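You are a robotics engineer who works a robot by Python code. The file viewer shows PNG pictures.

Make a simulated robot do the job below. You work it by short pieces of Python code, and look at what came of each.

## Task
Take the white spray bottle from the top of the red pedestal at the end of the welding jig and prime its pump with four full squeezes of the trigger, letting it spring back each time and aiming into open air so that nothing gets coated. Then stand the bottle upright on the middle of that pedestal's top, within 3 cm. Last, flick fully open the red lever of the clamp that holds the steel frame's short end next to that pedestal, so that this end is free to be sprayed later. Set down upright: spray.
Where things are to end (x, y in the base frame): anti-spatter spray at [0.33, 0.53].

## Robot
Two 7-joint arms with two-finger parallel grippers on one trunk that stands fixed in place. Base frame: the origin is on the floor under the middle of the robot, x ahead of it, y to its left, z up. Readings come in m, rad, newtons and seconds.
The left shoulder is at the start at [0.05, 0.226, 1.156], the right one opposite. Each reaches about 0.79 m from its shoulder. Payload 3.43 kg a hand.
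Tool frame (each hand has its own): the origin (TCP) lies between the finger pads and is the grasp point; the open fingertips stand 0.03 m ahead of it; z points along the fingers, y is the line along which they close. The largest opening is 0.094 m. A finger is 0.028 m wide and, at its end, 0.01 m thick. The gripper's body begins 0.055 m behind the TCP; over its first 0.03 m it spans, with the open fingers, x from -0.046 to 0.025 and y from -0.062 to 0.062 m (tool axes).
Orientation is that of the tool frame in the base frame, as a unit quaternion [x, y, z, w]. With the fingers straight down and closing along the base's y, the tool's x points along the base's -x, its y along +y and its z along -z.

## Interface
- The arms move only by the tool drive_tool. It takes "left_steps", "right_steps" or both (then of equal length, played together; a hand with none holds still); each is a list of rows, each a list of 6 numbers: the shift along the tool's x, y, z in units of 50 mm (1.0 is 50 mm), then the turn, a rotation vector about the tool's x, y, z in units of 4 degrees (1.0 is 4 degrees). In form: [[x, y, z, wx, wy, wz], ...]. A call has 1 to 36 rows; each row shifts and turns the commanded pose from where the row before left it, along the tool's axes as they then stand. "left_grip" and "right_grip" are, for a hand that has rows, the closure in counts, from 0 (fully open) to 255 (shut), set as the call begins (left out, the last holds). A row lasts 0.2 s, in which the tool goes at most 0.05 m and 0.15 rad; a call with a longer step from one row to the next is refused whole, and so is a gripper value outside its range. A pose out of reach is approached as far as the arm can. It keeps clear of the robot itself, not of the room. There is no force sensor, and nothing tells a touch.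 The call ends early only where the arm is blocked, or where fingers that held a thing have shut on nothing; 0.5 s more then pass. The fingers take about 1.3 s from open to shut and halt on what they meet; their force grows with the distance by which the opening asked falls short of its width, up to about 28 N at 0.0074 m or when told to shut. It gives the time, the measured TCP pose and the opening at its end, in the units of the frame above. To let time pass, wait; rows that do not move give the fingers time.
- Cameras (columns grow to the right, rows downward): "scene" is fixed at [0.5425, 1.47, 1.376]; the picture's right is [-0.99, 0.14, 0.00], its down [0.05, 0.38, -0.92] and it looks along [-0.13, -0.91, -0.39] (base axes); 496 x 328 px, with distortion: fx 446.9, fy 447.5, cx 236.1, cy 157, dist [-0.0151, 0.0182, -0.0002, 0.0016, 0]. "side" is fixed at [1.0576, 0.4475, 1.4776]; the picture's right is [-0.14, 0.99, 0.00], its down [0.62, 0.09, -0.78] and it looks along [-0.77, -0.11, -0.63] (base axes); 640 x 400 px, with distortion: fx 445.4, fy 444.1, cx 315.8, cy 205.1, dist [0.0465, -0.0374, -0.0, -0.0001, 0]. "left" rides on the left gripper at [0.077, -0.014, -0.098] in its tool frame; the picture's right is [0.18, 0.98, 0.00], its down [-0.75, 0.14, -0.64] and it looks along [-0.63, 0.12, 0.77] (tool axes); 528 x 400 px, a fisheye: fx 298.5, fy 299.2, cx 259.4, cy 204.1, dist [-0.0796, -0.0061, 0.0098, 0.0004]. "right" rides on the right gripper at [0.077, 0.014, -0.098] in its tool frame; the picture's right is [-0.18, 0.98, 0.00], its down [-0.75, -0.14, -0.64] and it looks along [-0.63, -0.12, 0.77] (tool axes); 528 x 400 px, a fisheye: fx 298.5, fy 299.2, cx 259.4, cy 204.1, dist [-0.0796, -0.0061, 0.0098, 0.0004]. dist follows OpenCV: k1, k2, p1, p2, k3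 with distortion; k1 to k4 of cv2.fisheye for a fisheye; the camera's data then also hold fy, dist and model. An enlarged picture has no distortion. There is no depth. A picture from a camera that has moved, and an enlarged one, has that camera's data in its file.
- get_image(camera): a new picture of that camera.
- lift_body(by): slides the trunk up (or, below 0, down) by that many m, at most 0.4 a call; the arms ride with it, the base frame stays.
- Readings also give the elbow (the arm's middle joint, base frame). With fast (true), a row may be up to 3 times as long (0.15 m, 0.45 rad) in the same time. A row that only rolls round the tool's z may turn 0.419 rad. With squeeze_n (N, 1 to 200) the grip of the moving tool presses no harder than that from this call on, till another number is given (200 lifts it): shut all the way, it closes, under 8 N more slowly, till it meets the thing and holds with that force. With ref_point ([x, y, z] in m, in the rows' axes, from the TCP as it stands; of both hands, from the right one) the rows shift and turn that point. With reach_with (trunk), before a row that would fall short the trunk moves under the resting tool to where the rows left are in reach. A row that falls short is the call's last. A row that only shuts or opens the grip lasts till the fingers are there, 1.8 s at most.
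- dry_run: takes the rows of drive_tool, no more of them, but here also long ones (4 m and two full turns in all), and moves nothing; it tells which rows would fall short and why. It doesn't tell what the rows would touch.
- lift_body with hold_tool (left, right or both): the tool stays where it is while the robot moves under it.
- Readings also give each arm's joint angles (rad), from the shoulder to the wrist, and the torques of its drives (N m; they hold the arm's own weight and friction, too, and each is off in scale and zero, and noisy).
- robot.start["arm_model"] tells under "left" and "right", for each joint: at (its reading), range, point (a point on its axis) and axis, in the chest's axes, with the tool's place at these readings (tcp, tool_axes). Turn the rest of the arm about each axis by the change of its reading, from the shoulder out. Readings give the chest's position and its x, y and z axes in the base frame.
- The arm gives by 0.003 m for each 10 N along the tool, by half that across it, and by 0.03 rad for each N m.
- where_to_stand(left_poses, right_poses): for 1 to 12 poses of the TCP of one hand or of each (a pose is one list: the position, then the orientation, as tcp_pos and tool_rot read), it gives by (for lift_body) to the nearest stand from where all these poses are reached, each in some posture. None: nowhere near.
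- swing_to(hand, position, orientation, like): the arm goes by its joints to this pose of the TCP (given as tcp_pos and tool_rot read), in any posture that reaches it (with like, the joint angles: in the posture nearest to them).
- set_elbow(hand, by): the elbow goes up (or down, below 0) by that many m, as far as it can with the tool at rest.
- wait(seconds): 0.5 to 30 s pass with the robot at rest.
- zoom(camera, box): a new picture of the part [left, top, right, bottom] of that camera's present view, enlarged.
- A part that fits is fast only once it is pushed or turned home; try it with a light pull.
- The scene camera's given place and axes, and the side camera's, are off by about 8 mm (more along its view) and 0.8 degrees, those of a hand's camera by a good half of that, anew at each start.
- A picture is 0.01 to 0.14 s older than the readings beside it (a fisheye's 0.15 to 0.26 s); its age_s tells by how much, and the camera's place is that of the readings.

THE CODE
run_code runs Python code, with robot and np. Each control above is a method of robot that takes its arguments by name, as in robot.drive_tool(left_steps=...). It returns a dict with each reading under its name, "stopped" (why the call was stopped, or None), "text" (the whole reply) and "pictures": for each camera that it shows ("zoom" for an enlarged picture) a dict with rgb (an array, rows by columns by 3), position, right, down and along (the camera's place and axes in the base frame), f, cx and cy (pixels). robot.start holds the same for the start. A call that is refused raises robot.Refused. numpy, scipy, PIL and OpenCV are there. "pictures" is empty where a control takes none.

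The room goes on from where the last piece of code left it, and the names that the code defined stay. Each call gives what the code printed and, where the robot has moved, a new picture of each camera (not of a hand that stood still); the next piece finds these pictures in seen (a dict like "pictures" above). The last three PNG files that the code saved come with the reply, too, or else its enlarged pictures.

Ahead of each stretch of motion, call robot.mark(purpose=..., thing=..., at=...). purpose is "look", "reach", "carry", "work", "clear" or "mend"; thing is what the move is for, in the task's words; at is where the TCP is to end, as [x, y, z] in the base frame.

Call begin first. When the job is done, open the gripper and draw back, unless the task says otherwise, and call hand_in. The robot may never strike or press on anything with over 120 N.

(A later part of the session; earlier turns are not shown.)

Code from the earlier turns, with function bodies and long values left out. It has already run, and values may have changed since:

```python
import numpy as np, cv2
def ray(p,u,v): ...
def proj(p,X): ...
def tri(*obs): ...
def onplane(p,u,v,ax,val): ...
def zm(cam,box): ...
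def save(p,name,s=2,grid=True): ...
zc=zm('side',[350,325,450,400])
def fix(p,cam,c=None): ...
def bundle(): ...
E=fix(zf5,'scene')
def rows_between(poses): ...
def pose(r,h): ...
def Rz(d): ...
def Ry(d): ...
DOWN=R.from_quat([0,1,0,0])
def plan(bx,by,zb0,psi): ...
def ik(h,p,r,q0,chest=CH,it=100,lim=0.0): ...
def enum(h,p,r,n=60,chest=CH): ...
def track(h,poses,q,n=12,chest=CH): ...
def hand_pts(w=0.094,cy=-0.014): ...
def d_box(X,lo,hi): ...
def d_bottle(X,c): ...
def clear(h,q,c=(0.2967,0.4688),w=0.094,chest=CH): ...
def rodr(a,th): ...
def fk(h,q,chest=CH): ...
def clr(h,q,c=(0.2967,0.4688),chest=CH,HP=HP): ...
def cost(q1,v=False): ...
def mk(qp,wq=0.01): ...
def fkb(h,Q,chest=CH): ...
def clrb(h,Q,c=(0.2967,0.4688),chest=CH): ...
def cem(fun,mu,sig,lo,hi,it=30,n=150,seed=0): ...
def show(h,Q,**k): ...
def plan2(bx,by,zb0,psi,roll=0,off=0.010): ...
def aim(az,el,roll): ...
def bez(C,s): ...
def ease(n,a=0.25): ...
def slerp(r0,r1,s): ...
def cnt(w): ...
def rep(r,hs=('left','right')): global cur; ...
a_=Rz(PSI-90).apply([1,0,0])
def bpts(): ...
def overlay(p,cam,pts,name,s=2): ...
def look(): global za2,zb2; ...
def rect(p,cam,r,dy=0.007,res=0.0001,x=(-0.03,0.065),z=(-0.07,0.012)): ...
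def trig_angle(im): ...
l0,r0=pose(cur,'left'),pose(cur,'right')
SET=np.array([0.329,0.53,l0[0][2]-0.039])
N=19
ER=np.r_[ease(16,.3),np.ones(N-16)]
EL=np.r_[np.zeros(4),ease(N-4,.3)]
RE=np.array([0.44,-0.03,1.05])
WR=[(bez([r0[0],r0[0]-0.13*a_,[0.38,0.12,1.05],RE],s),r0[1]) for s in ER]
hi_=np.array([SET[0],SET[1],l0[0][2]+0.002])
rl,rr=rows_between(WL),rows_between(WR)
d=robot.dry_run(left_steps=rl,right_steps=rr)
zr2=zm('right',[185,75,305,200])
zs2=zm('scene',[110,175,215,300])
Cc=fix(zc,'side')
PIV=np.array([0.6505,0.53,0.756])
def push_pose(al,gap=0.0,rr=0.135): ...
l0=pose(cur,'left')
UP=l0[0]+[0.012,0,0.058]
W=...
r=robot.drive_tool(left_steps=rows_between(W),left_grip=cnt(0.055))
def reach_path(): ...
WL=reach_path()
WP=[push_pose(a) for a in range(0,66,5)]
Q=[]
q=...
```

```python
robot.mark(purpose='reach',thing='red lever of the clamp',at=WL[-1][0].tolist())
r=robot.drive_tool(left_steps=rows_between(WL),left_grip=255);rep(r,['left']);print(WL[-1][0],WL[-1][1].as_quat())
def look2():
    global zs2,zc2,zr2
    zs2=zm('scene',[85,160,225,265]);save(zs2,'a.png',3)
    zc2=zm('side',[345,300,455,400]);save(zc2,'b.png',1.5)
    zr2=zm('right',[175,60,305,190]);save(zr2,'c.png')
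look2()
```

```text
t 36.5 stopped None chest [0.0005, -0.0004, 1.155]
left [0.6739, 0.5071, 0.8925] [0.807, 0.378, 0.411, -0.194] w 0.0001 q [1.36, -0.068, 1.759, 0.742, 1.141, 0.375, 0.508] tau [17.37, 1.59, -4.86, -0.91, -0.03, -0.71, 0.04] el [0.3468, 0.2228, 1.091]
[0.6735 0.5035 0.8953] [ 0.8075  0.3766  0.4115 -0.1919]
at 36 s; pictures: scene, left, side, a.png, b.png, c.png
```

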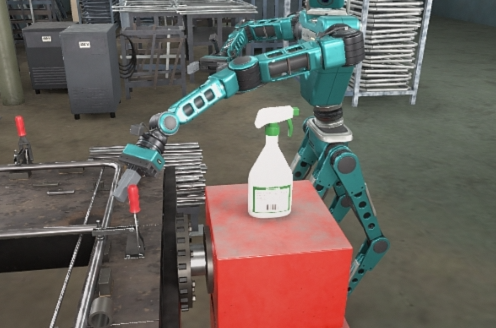

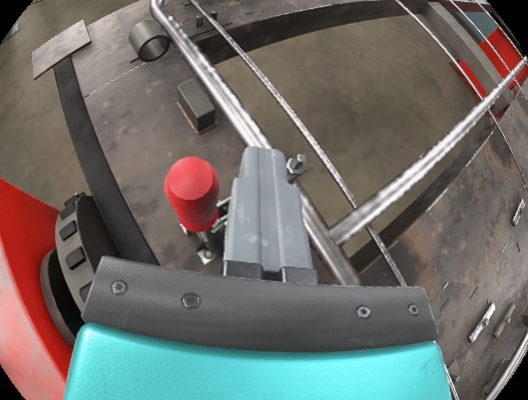

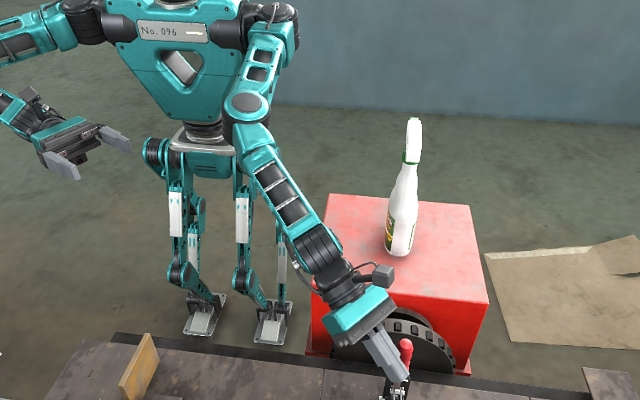

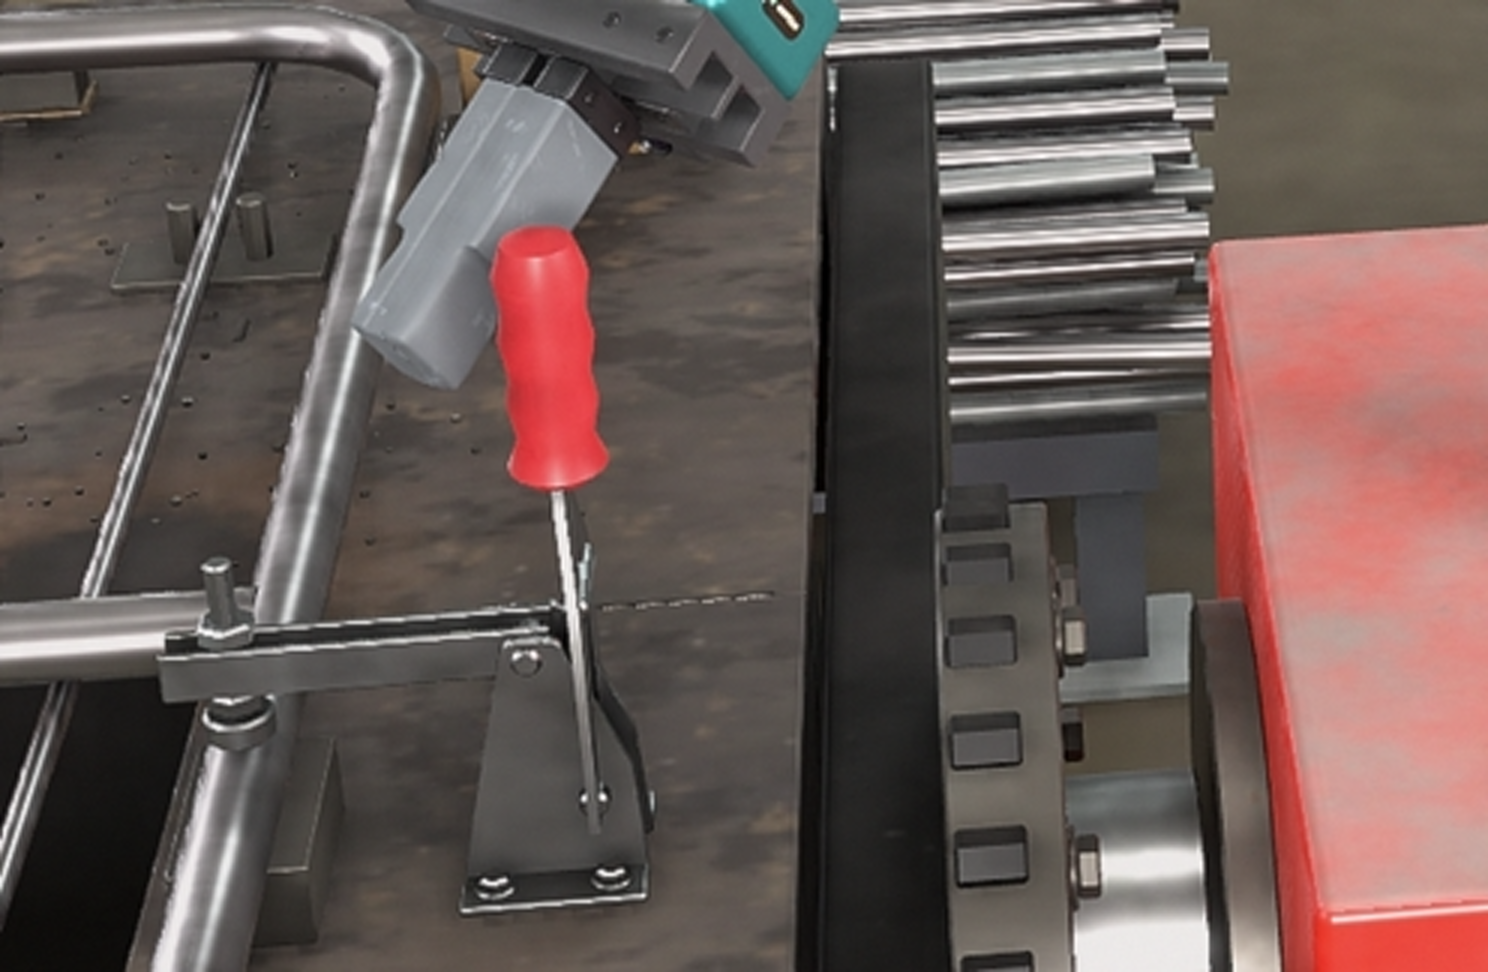

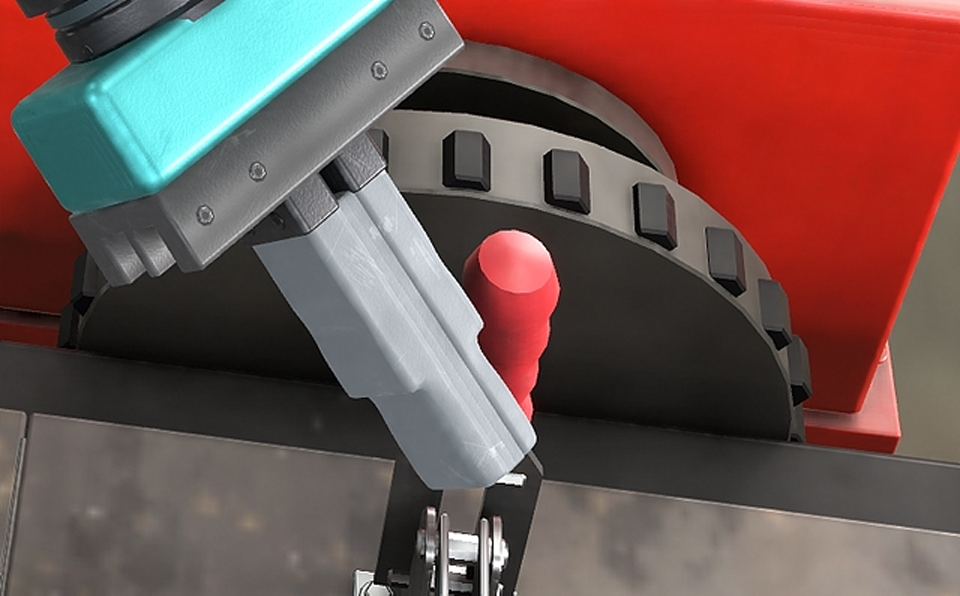

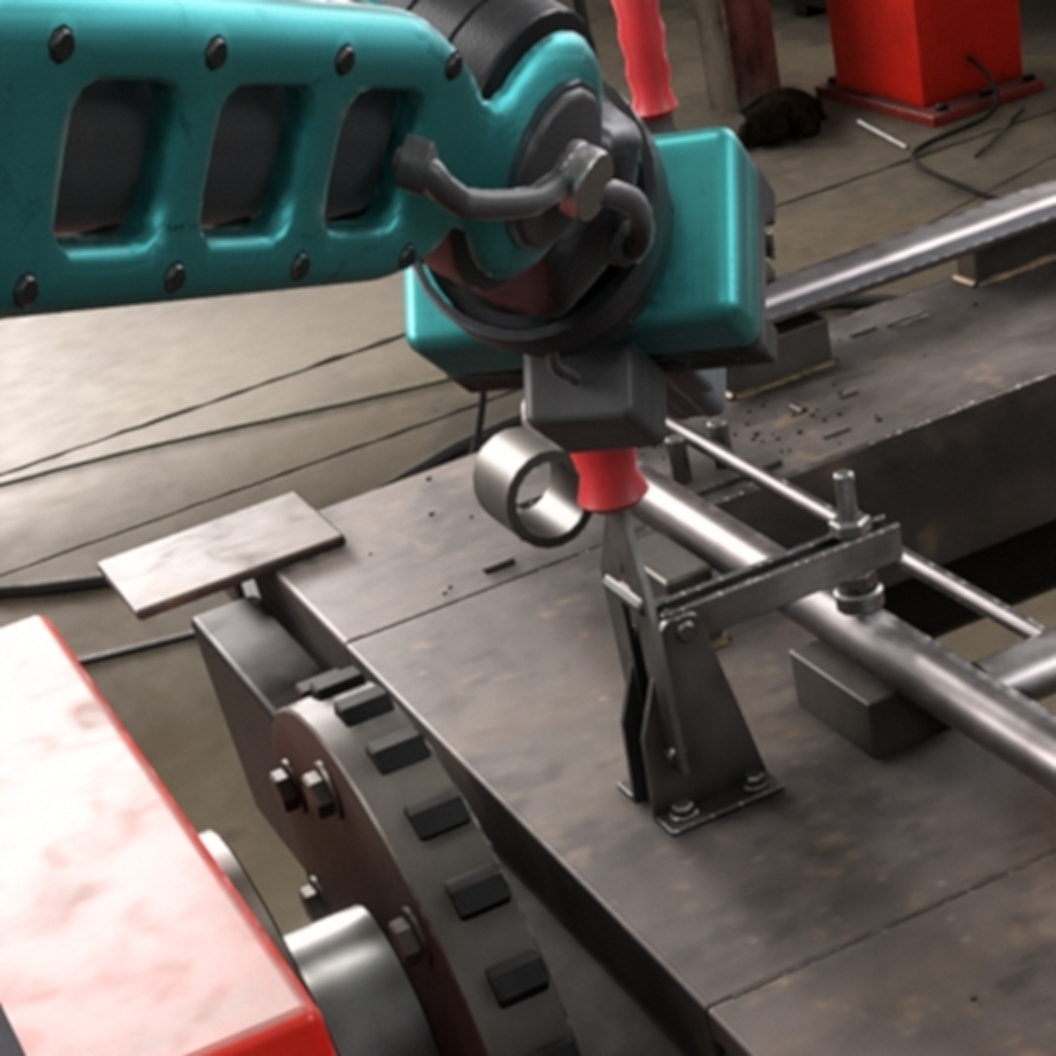

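```python
W=[pose(cur,'left')]+[push_pose(a) for a in(0,4,9,15,21,26,30)]
robot.mark(purpose='work',thing='red lever of the clamp',at=push_pose(50)[0].tolist())
r=robot.drive_tool(left_steps=rows_between(W));rep(r,['left']);print(W[-1][0],W[-1][1].as_quat())
def lever_angle(p):
    pf=fix(p,'scene');f=p['rgb'].astype(float);m=((f[...,0]-f[...,1])>80).astype(np.float32);out=[]
    for rr_ in(0.115,0.13,0.14):
        A_=np.arange(-15,85,.1);a=np.radians(A_);uv=proj(pf,PIV+rr_*np.c_[-np.sin(a),0*a,np.cos(a)]).astype(np.float32)
        s=cv2.remap(m,uv[:,0][None],uv[:,1][None],cv2.INTER_LINEAR)[0];out.append(round(float((s*A_).sum()/max(s.sum(),1e-6)),1))
    return out
print('closed',lever_angle(zs2));look2();print('now',lever_angle(zs2))
```

```text
t 38.2 stopped None chest [-0.001, -0.0025, 1.1568]
left [0.6106, 0.5066, 0.8948] [0.794, 0.444, 0.367, -0.193] w 0.0001 q [1.504, -0.197, 1.967, 1.122, 1.257, 0.33, 0.26] tau [16.58, 16.21, -11.67, 5.58, -1.22, -2.9, -0.27] el [0.3509, 0.1833, 1.1276]
[0.6055 0.5232 0.8924] [ 0.7875  0.4456  0.3706 -0.2097]
closed [-1.2, -1.1, -1.0]
now [22.9, 23.2, 23.2]
at 38 s; pictures: scene, right, left, side, a.png, b.png, c.png
```

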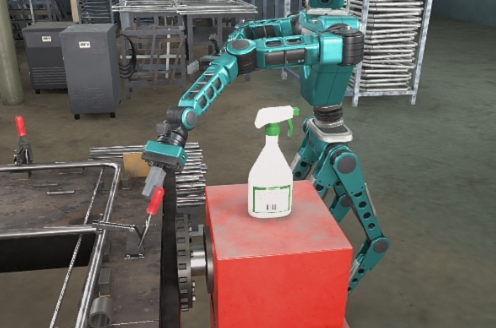

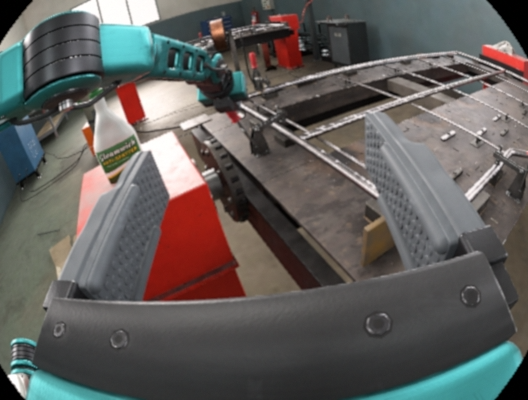

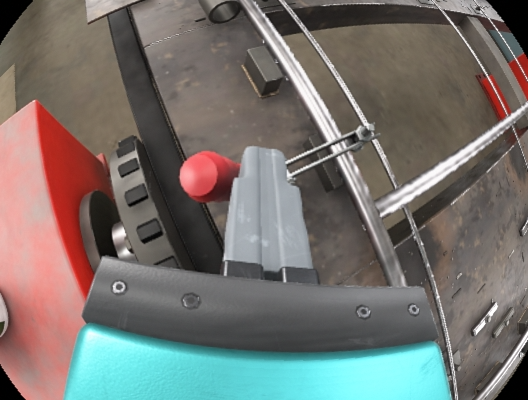

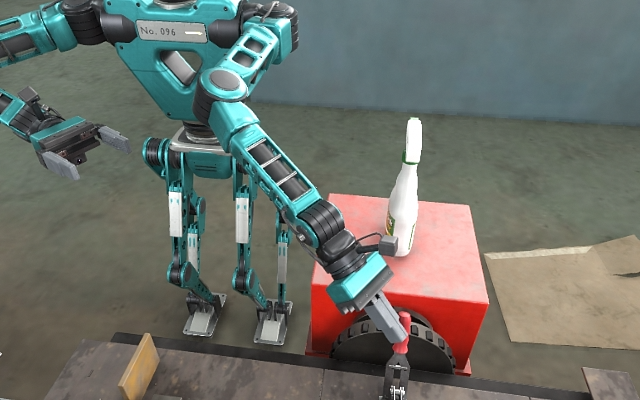

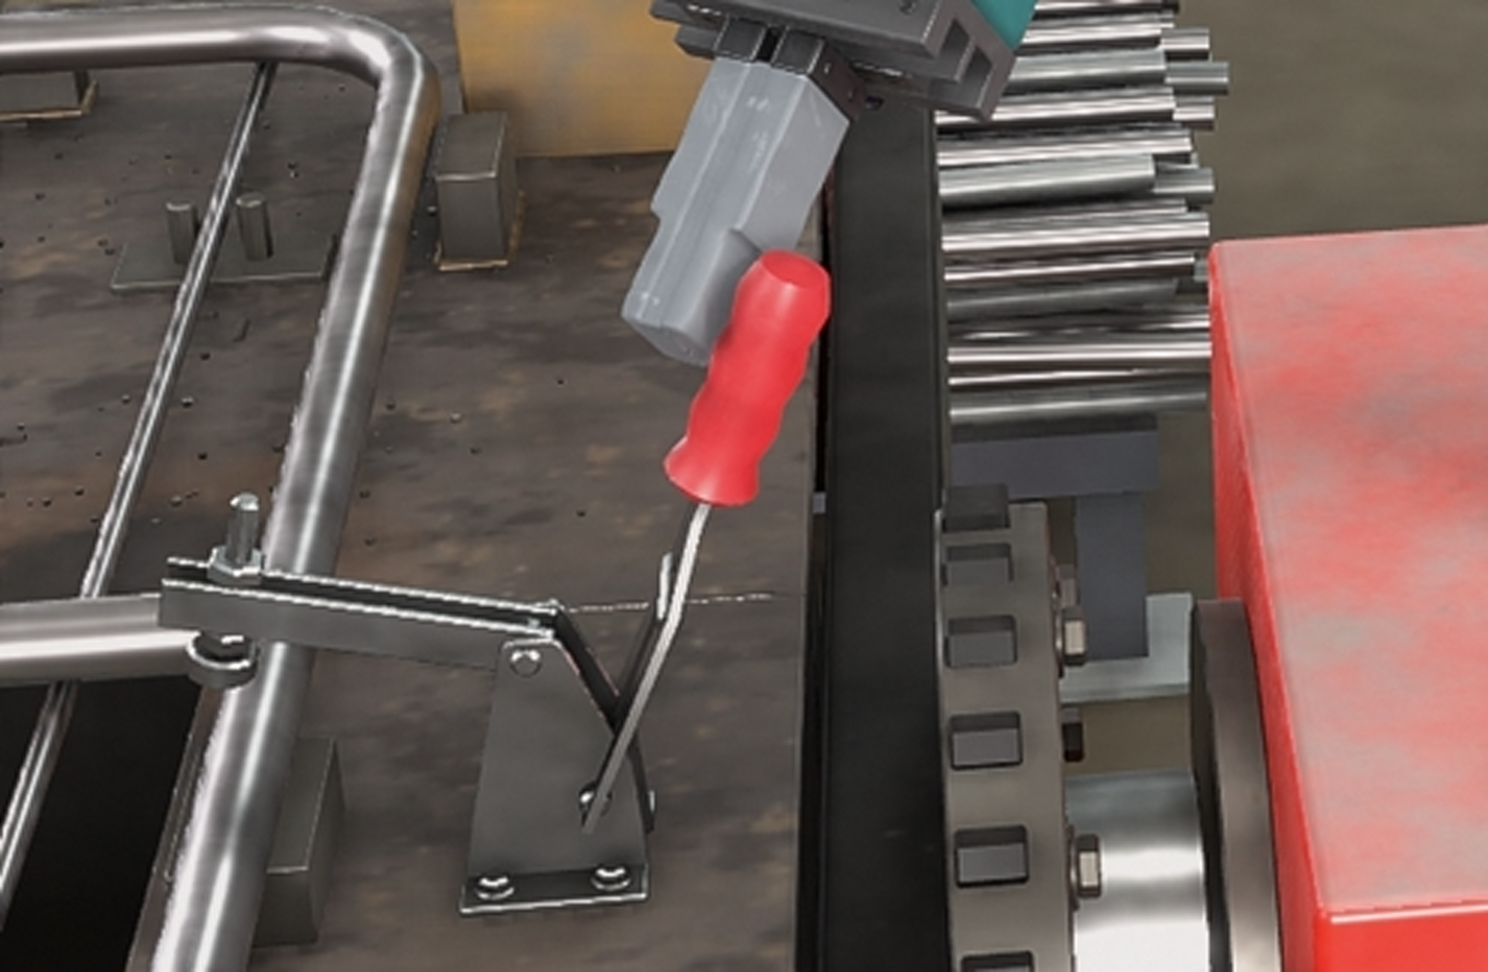

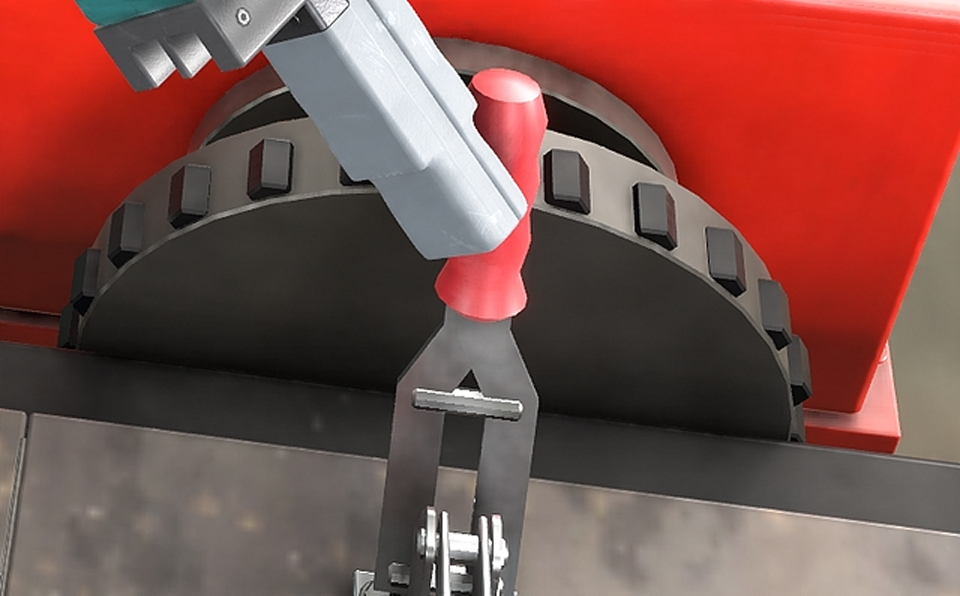

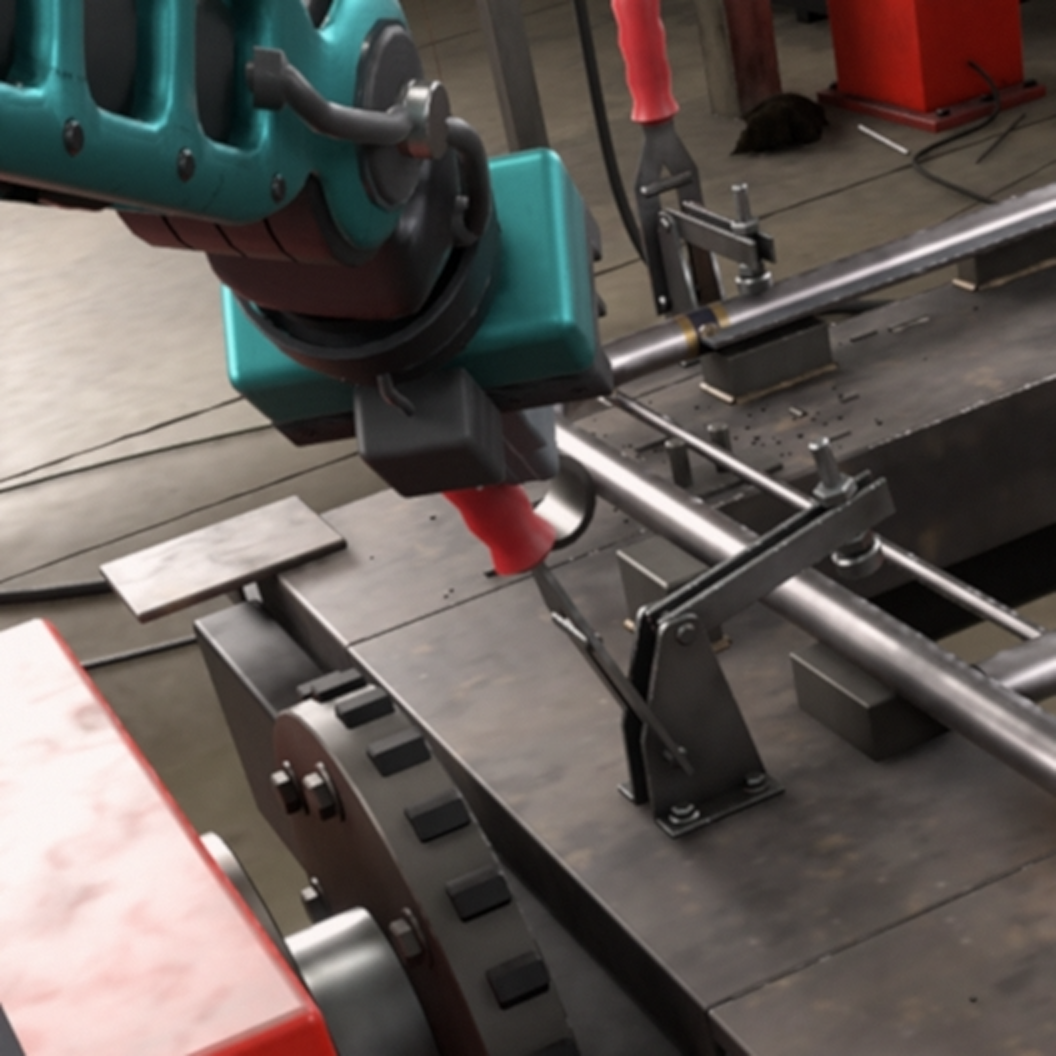

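```python
NL=[([2.089,0.204,1.211,1.806,1.021,1.663,1.012],[7.71,-3.97,-5.31,-3.25,0.11,0.09,0.03]),
([1.84,-0.223,1.436,1.979,1.255,1.641,1.356],[11.22,-1.21,-5.68,-2.01,0.11,0.06,0.01]),
([2.524,0.066,2.033,1.567,0.548,1.257,-1.222],[9.74,-4.78,-2.86,-5.0,0.17,0.02,0.02]),
([1.36,-0.068,1.759,0.742,1.141,0.375,0.508],[17.37,1.59,-4.86,-0.91,-0.03,-0.71,0.04])]
def greg(q):
    t,Rm,pts,axs=fk('left',q);cols=[]
    for X,k in((pts[3],3),(pts[5],5),(t-0.09*Rm[:,2],7)):
        c=np.cross(axs,X-pts)[:,2]*9.81;c[k:]=0;cols.append(c)
    return np.array(cols).T
Ag=np.vstack([greg(q) for q,_ in NL]);bg=np.concatenate([t for _,t in NL]);mg=np.linalg.lstsq(Ag,bg,rcond=None)[0]
print(mg,(Ag@mg-bg).reshape(-1,7))
def force(r):
    q=r['left_joint angles'];t,Rm,pts,axs=fk('left',q);X=t+Rm@[-0.012,-0.008,0.015]
    J=np.cross(axs,X-pts);w=1/np.array([1,1,.6,.6,.2,.2,.2]);dt=np.array(r['left_joint torques'])-greg(q)@mg
    Fh=np.linalg.lstsq(J*w[:,None],dt*w,rcond=None)[0];return Fh,J@Fh-dt
Fh,res=force(cur);a=np.radians(23.2);print('force on lever',Fh,'res',res,'tangential',Fh@[-np.cos(a),0,-np.sin(a)],'radial',Fh@[-np.sin(a),0,np.cos(a)])
```

```text
[2.2923 0.775  1.167 ] [[ 0.0708 -0.0941 -0.0908  0.3664 -0.1103 -0.0907 -0.03  ]
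 [-0.0398  0.2679 -0.1193  0.286  -0.1079 -0.0587 -0.01  ]
 [-0.0946 -0.6089 -0.3211  0.315  -0.1684 -0.0268 -0.02  ]
 [-0.0767 -0.7928 -0.0292  0.8233 -0.1376 -0.099  -0.0403]]
force on lever [ 0.5308 25.7782 -1.6504] res [-0.9342 -1.4292  0.0395  0.3538 -0.156  -0.1615  0.002 ] tangential 0.16223721749988435 radial -1.726057061945831
at 38 s; pictures: none, as the robot has not moved
```

```python
def fdist(p,q,al):
    a=np.radians(al);rs=np.linspace(.09,.142,105);X=q.inv().apply(PIV+rs[:,None]*np.array([-np.sin(a),0,np.cos(a)])-p)
    d=np.minimum(d_box(X,[-.0125,-.01,-.05],[.0125,.01,.03]),d_box(X,[-.014,-.013,-.05],[.014,.013,.002]));i=d.argmin();return d[i],rs[i],X[i]
pm,qm=pose(cur,'left');d0=fdist(pm,qm,23.2);print(d0)
def push2(al,y=0.512,rc=None):
    q=push_pose(al+2)[1];a=np.radians(al);h=np.array([-np.sin(a),0,np.cos(a)]);t=np.array([-np.cos(a),0,-np.sin(a)])
    tip=q.apply([-0.0125,0,0.03]);u,v=0.125,0.02
    for _ in range(40):
        p=PIV+u*h-v*t-tip;p[1]=y;d,r_,X=fdist(p,q,al);v+=0.8*(d0[0]-d);u+=0.3*(0.131-r_)
    return p,q,d,r_,X
for al in(23,28,34,40,46,52,58,64):
    p,q,d,r_,X=push2(al);H=q.apply(hand_pts(0.))+p
    print(al,p,round(d,4),round(r_,3),X,'ped',round(d_box(H,[.178,.36,0],[.478,.70,.812]).min(),3),'disc',round(d_box(H,[.53,.45,0],[.56,.61,.811]).min(),3))
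```

```text
(np.float64(0.008711147558435463), np.float64(0.11649999999999999), array([-0.0128, -0.0181,  0.0331]))
23 [0.6088 0.512  0.9062] 0.0087 0.131 [-0.0167 -0.0177  0.0265] ped 0.119 disc 0.08
28 [0.598  0.512  0.9036] 0.0087 0.131 [-0.0177 -0.017   0.0287] ped 0.113 disc 0.072
34 [0.5861 0.512  0.8982] 0.0087 0.131 [-0.0183 -0.0165  0.0304] ped 0.103 disc 0.061
40 [0.5753 0.512  0.891 ] 0.0087 0.131 [-0.0183 -0.0163  0.0317] ped 0.093 disc 0.051
46 [0.5651 0.512  0.8827] 0.0087 0.131 [-0.0183 -0.0157  0.033 ] ped 0.082 disc 0.041
52 [0.5561 0.512  0.873 ] 0.0087 0.131 [-0.0181 -0.0153  0.0341] ped 0.071 disc 0.031
58 [0.548  0.512  0.8624] 0.0087 0.131 [-0.0177 -0.0147  0.0351] ped 0.06 disc 0.021
64 [0.5406 0.512  0.8508] 0.0087 0.131 [-0.0178 -0.014   0.0356] ped 0.046 disc 0.009
at 38 s; pictures: none, as the robot has not moved
```

```python
def push2(al,y=0.514,rc=0.12):
    q=push_pose(al+2)[1];a=np.radians(al);h=np.array([-np.sin(a),0,np.cos(a)]);t=np.array([-np.cos(a),0,-np.sin(a)])
    tip=q.apply([-0.0125,0,0.03]);u,v=0.12,0.02
    for _ in range(40):
        p=PIV+u*h-v*t-tip;p[1]=y;d,r_,X=fdist(p,q,al);v+=0.8*(0.009-d);u+=0.3*(rc-r_)
    return p,q
CMD=push_pose(30)
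def sweep(als,**k):
    global CMD
    W=[CMD]+[push2(a,**k) for a in als];r=robot.drive_tool(left_steps=rows_between(W));CMD=W[-1];rep(r,['left']);print('cmd',CMD[0])
    look2();al=lever_angle(zs2);a=np.radians(al[1]);Fh,_=force(r)
    print('lever',al,'F',Fh,'tangential',Fh@[-np.cos(a),0,-np.sin(a)],fdist(*pose(r,'left'),al[1]))
sweep([29,34,39,42])
```

```text
t 39.4 stopped None chest [-0.0003, -0.0003, 1.1565]
left [0.5784, 0.513, 0.8817] [0.777, 0.476, 0.352, -0.215] w 0.0001 q [1.482, -0.241, 1.946, 1.22, 1.255, 0.333, 0.325] tau [15.58, 0.93, -6.59, -0.62, -0.12, -0.66, 0.08] el [0.3504, 0.1731, 1.1249]
cmd [0.5792 0.514  0.8804]
lever [42.1, 42.4, 42.4] F [-0.2917  0.2222 -0.2551] tangential 0.3874066439167874 (np.float64(0.010072024739827651), np.float64(0.1215), array([-0.02  , -0.0165,  0.0318]))
at 39 s; pictures: scene, right, left, side, a.png, b.png, c.png
```

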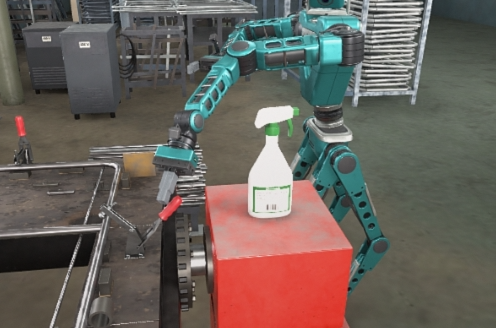

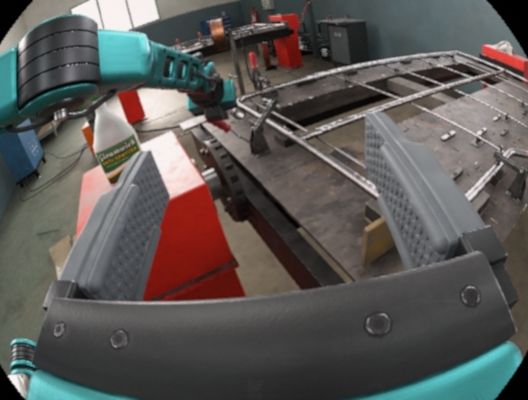

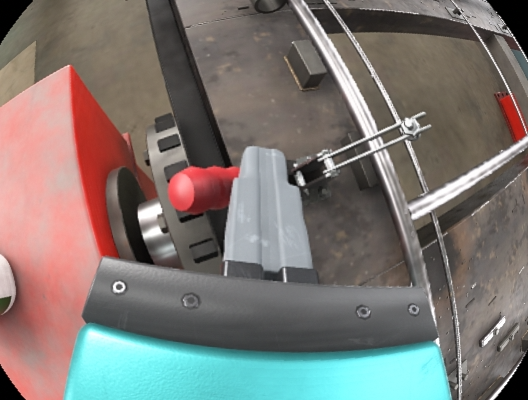

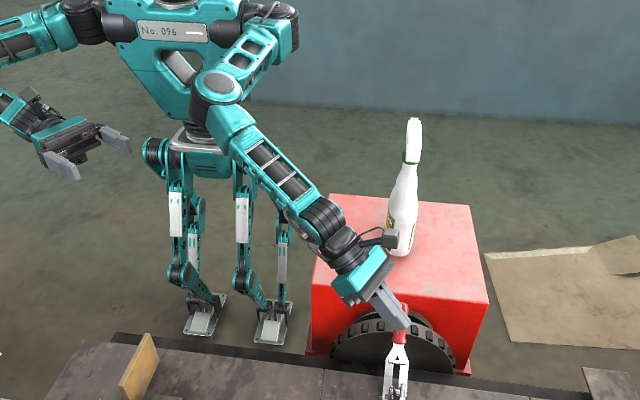

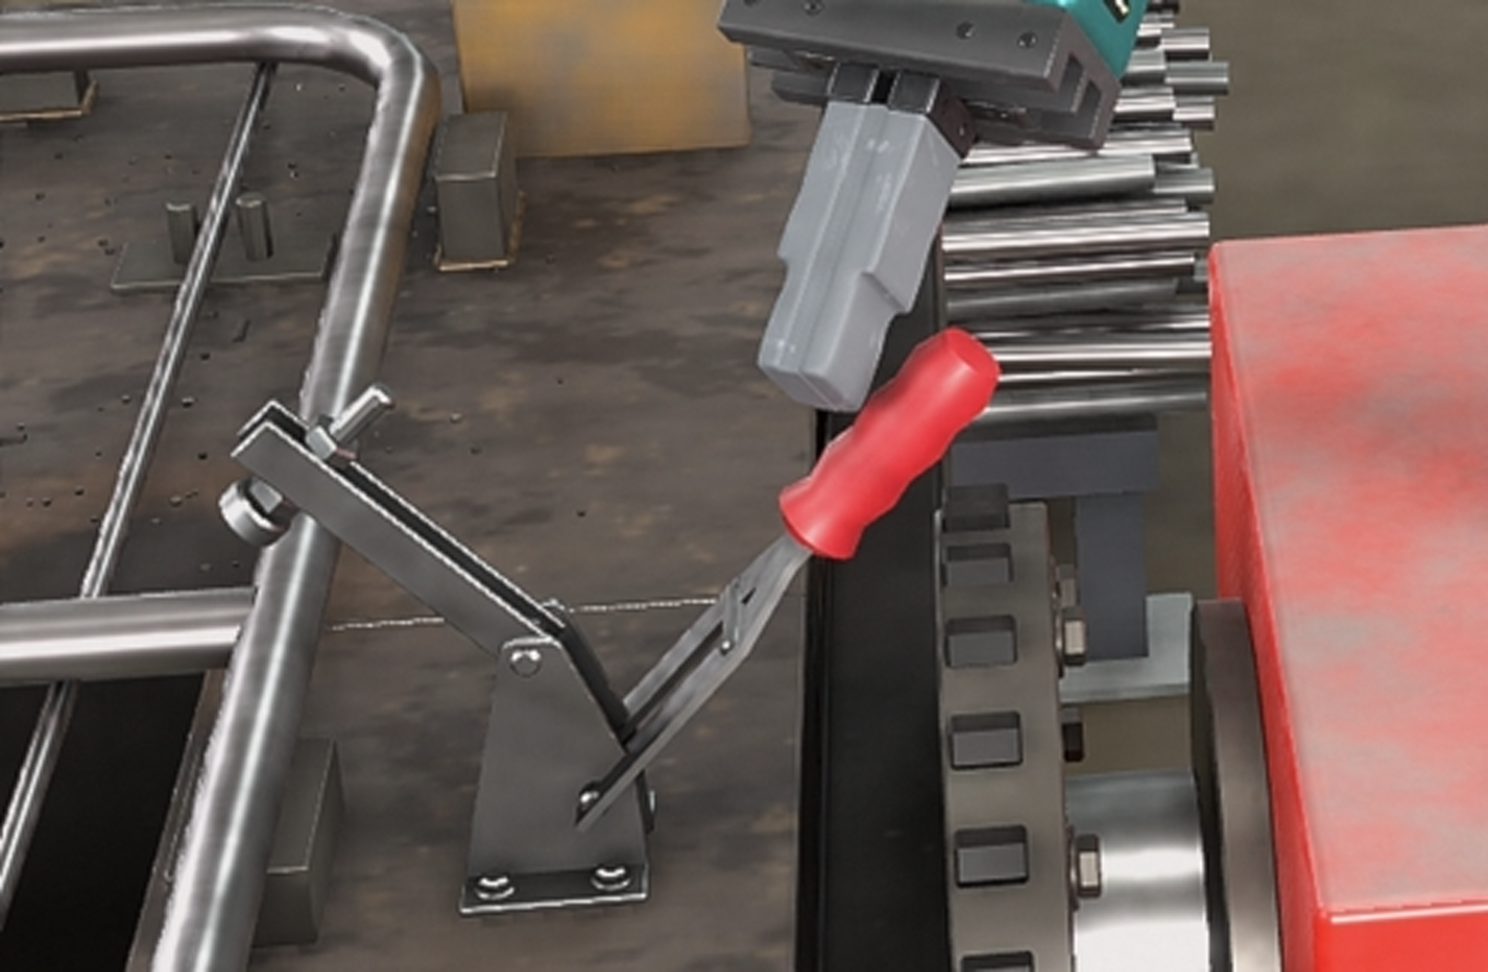

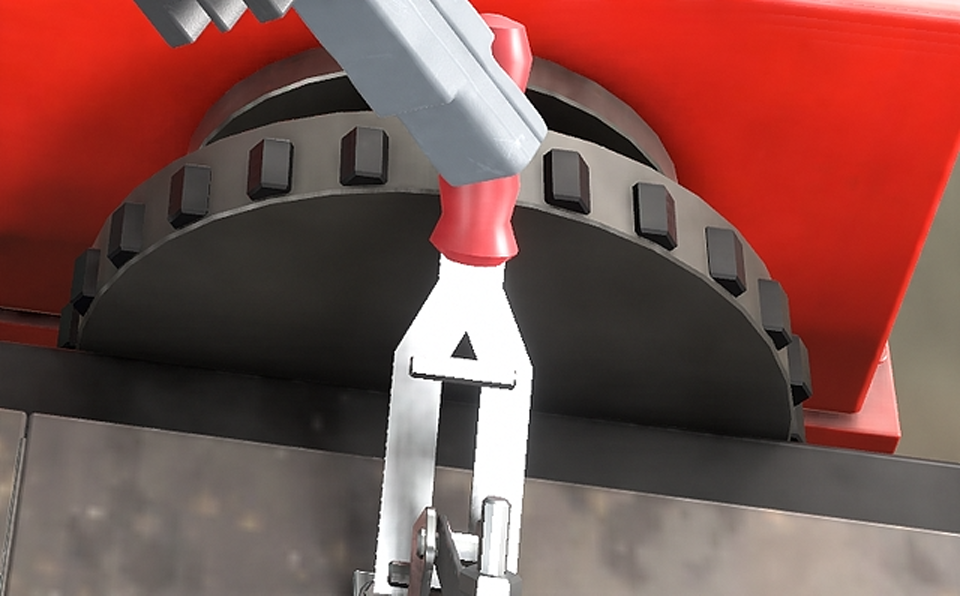

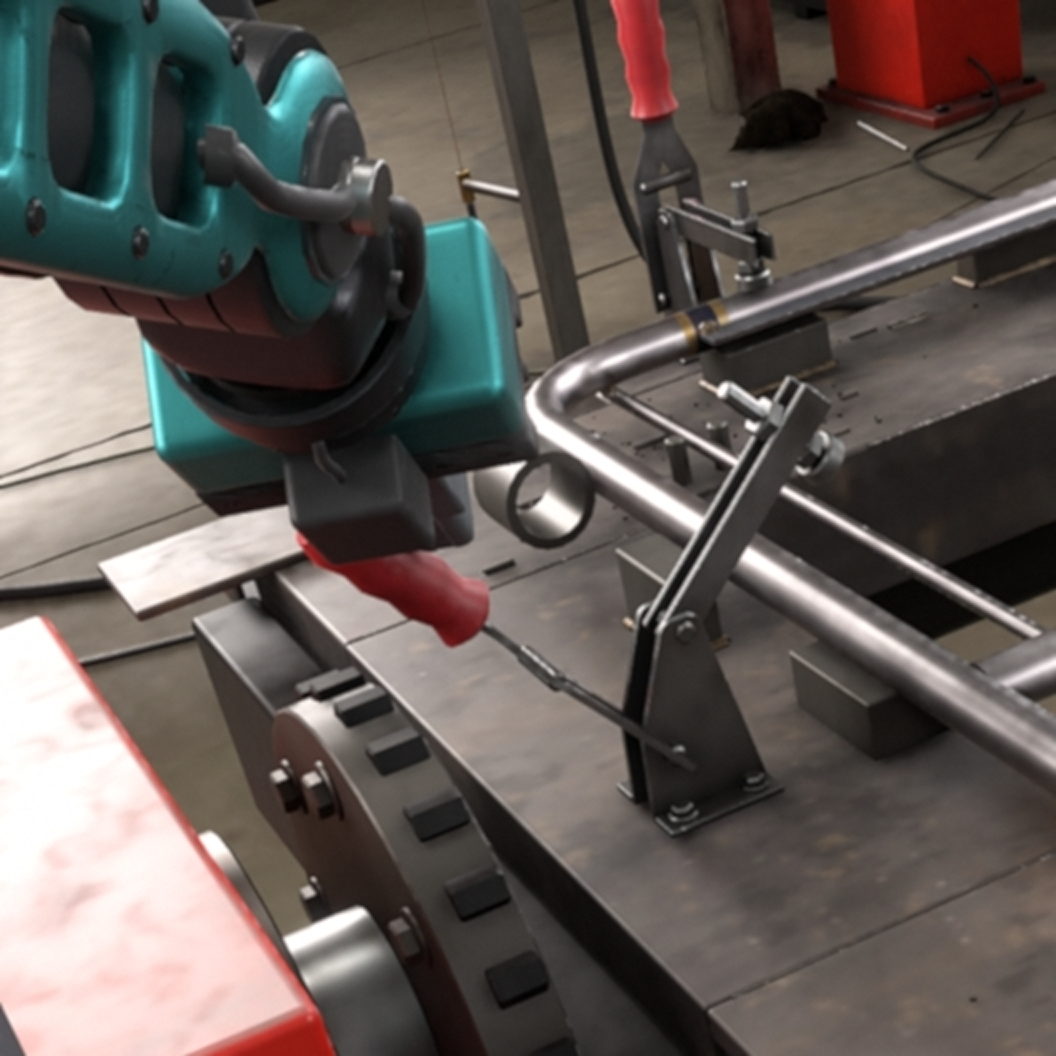

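```python
sweep([46,51,55],y=0.517,rc=0.128)
```

```text
t 40.4 stopped None chest [-0.0001, -0.0004, 1.1565]
left [0.5537, 0.5157, 0.8663] [0.765, 0.507, 0.332, -0.22] w 0.0001 q [1.461, -0.255, 1.95, 1.276, 1.264, 0.349, 0.367] tau [16.38, 0.56, -6.22, -0.92, 0.01, -0.59, 0.08] el [0.3456, 0.1692, 1.1158]
cmd [0.5545 0.517  0.8657]
lever [57.0, 57.0, 57.3] F [ 0.2641 -1.2684  0.1832] tangential -0.29748634357311554 (np.float64(0.012907134443831176), np.float64(0.1285), array([-0.0234, -0.0157,  0.034 ]))
at 40 s; pictures: scene, left, side, a.png, b.png, c.png
```

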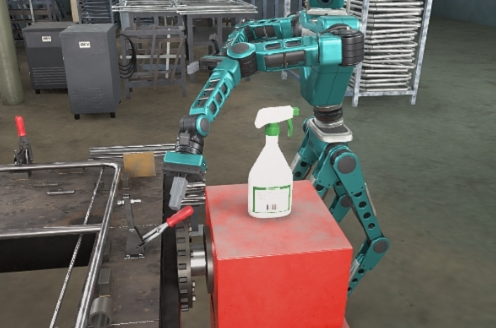

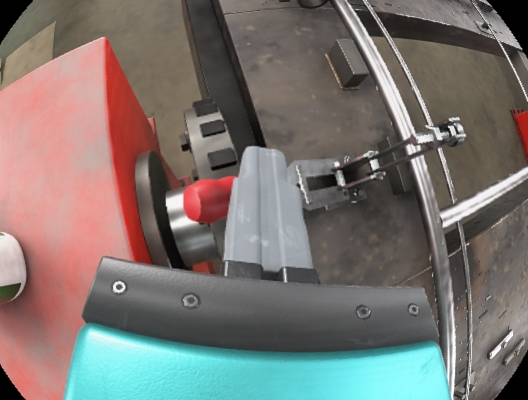

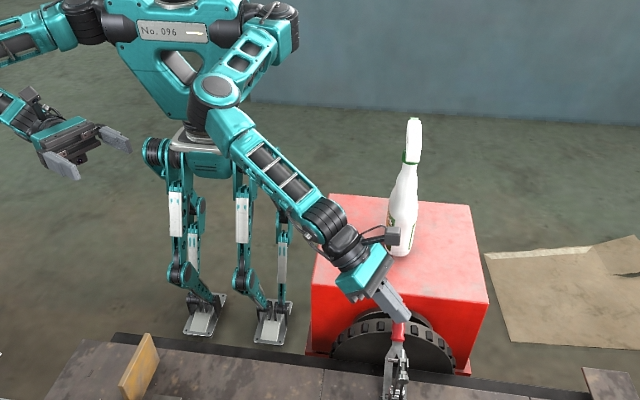

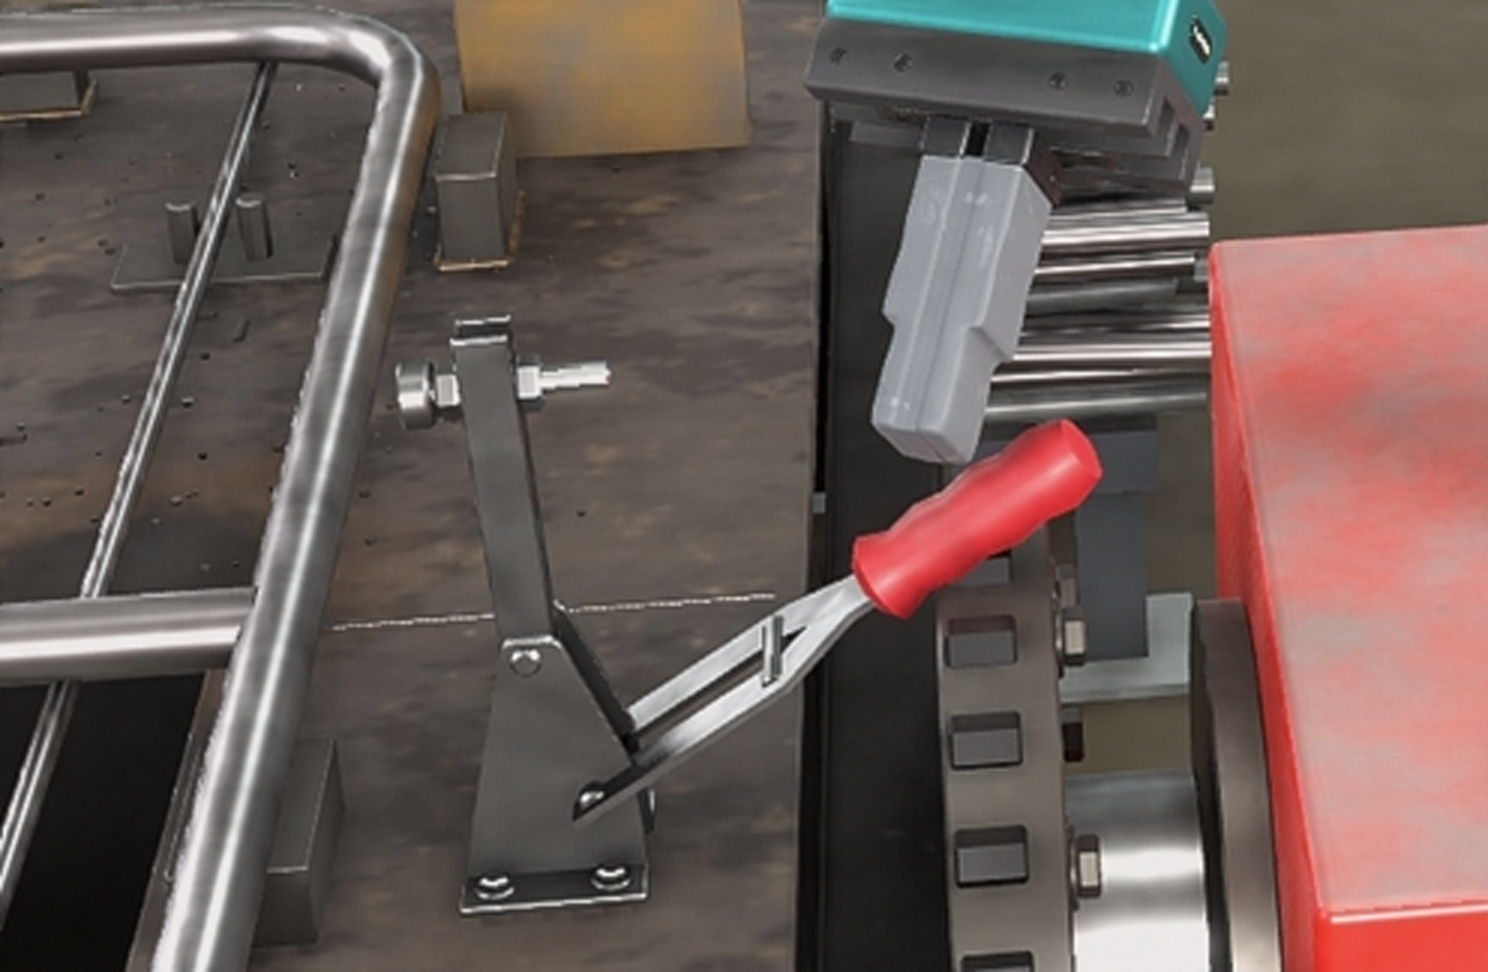

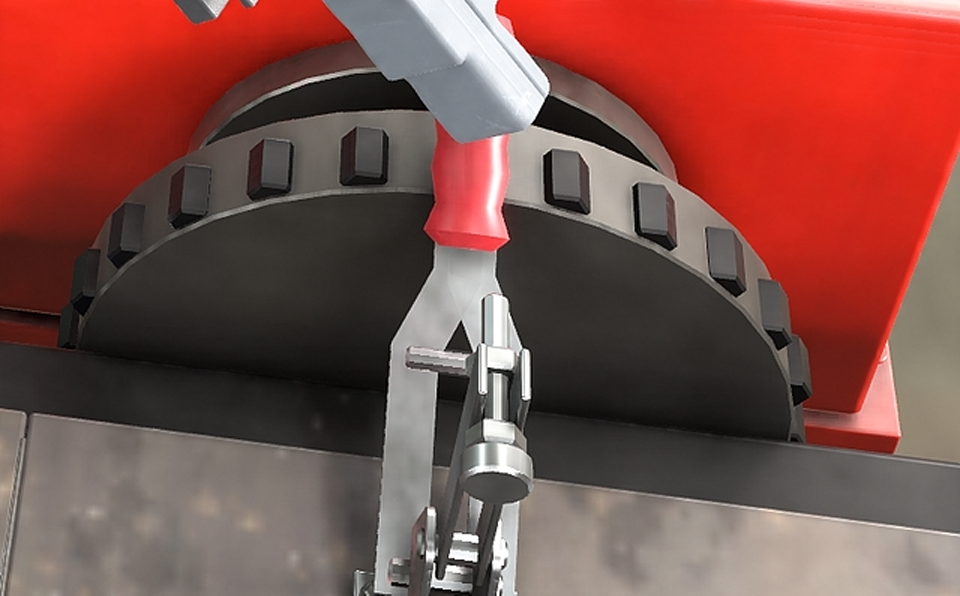

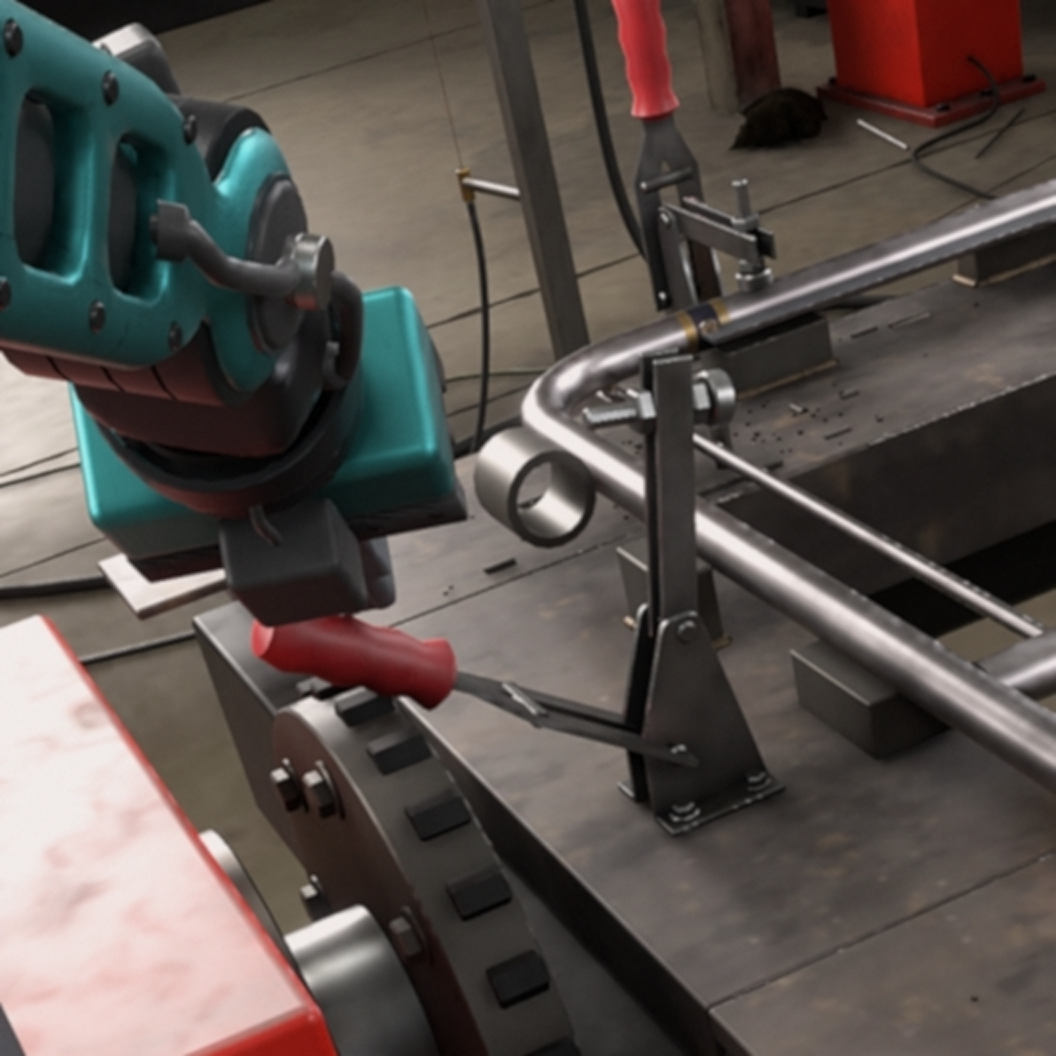

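```python
sweep([58,60.5],y=0.518,rc=0.13)
```

```text
t 41.1 stopped None chest [0.0006, 0.0006, 1.1555]
left [0.5476, 0.517, 0.8615] [0.761, 0.513, 0.332, -0.219] w 0.0001 q [1.461, -0.251, 1.97, 1.29, 1.285, 0.33, 0.353] tau [12.04, 2.29, -3.77, 2.07, -0.2, 0.55, -0.02] el [0.3436, 0.1709, 1.114]
cmd [0.5457 0.518  0.8566]
lever [58.3, 58.8, 58.5] F [-5.4744 -0.2103 -4.6226] tangential 6.78992272294462 (np.float64(0.009929417584801526), np.float64(0.1305), array([-0.0216, -0.0133,  0.0322]))
at 41 s; pictures: scene, right, left, side, a.png, b.png, c.png
```

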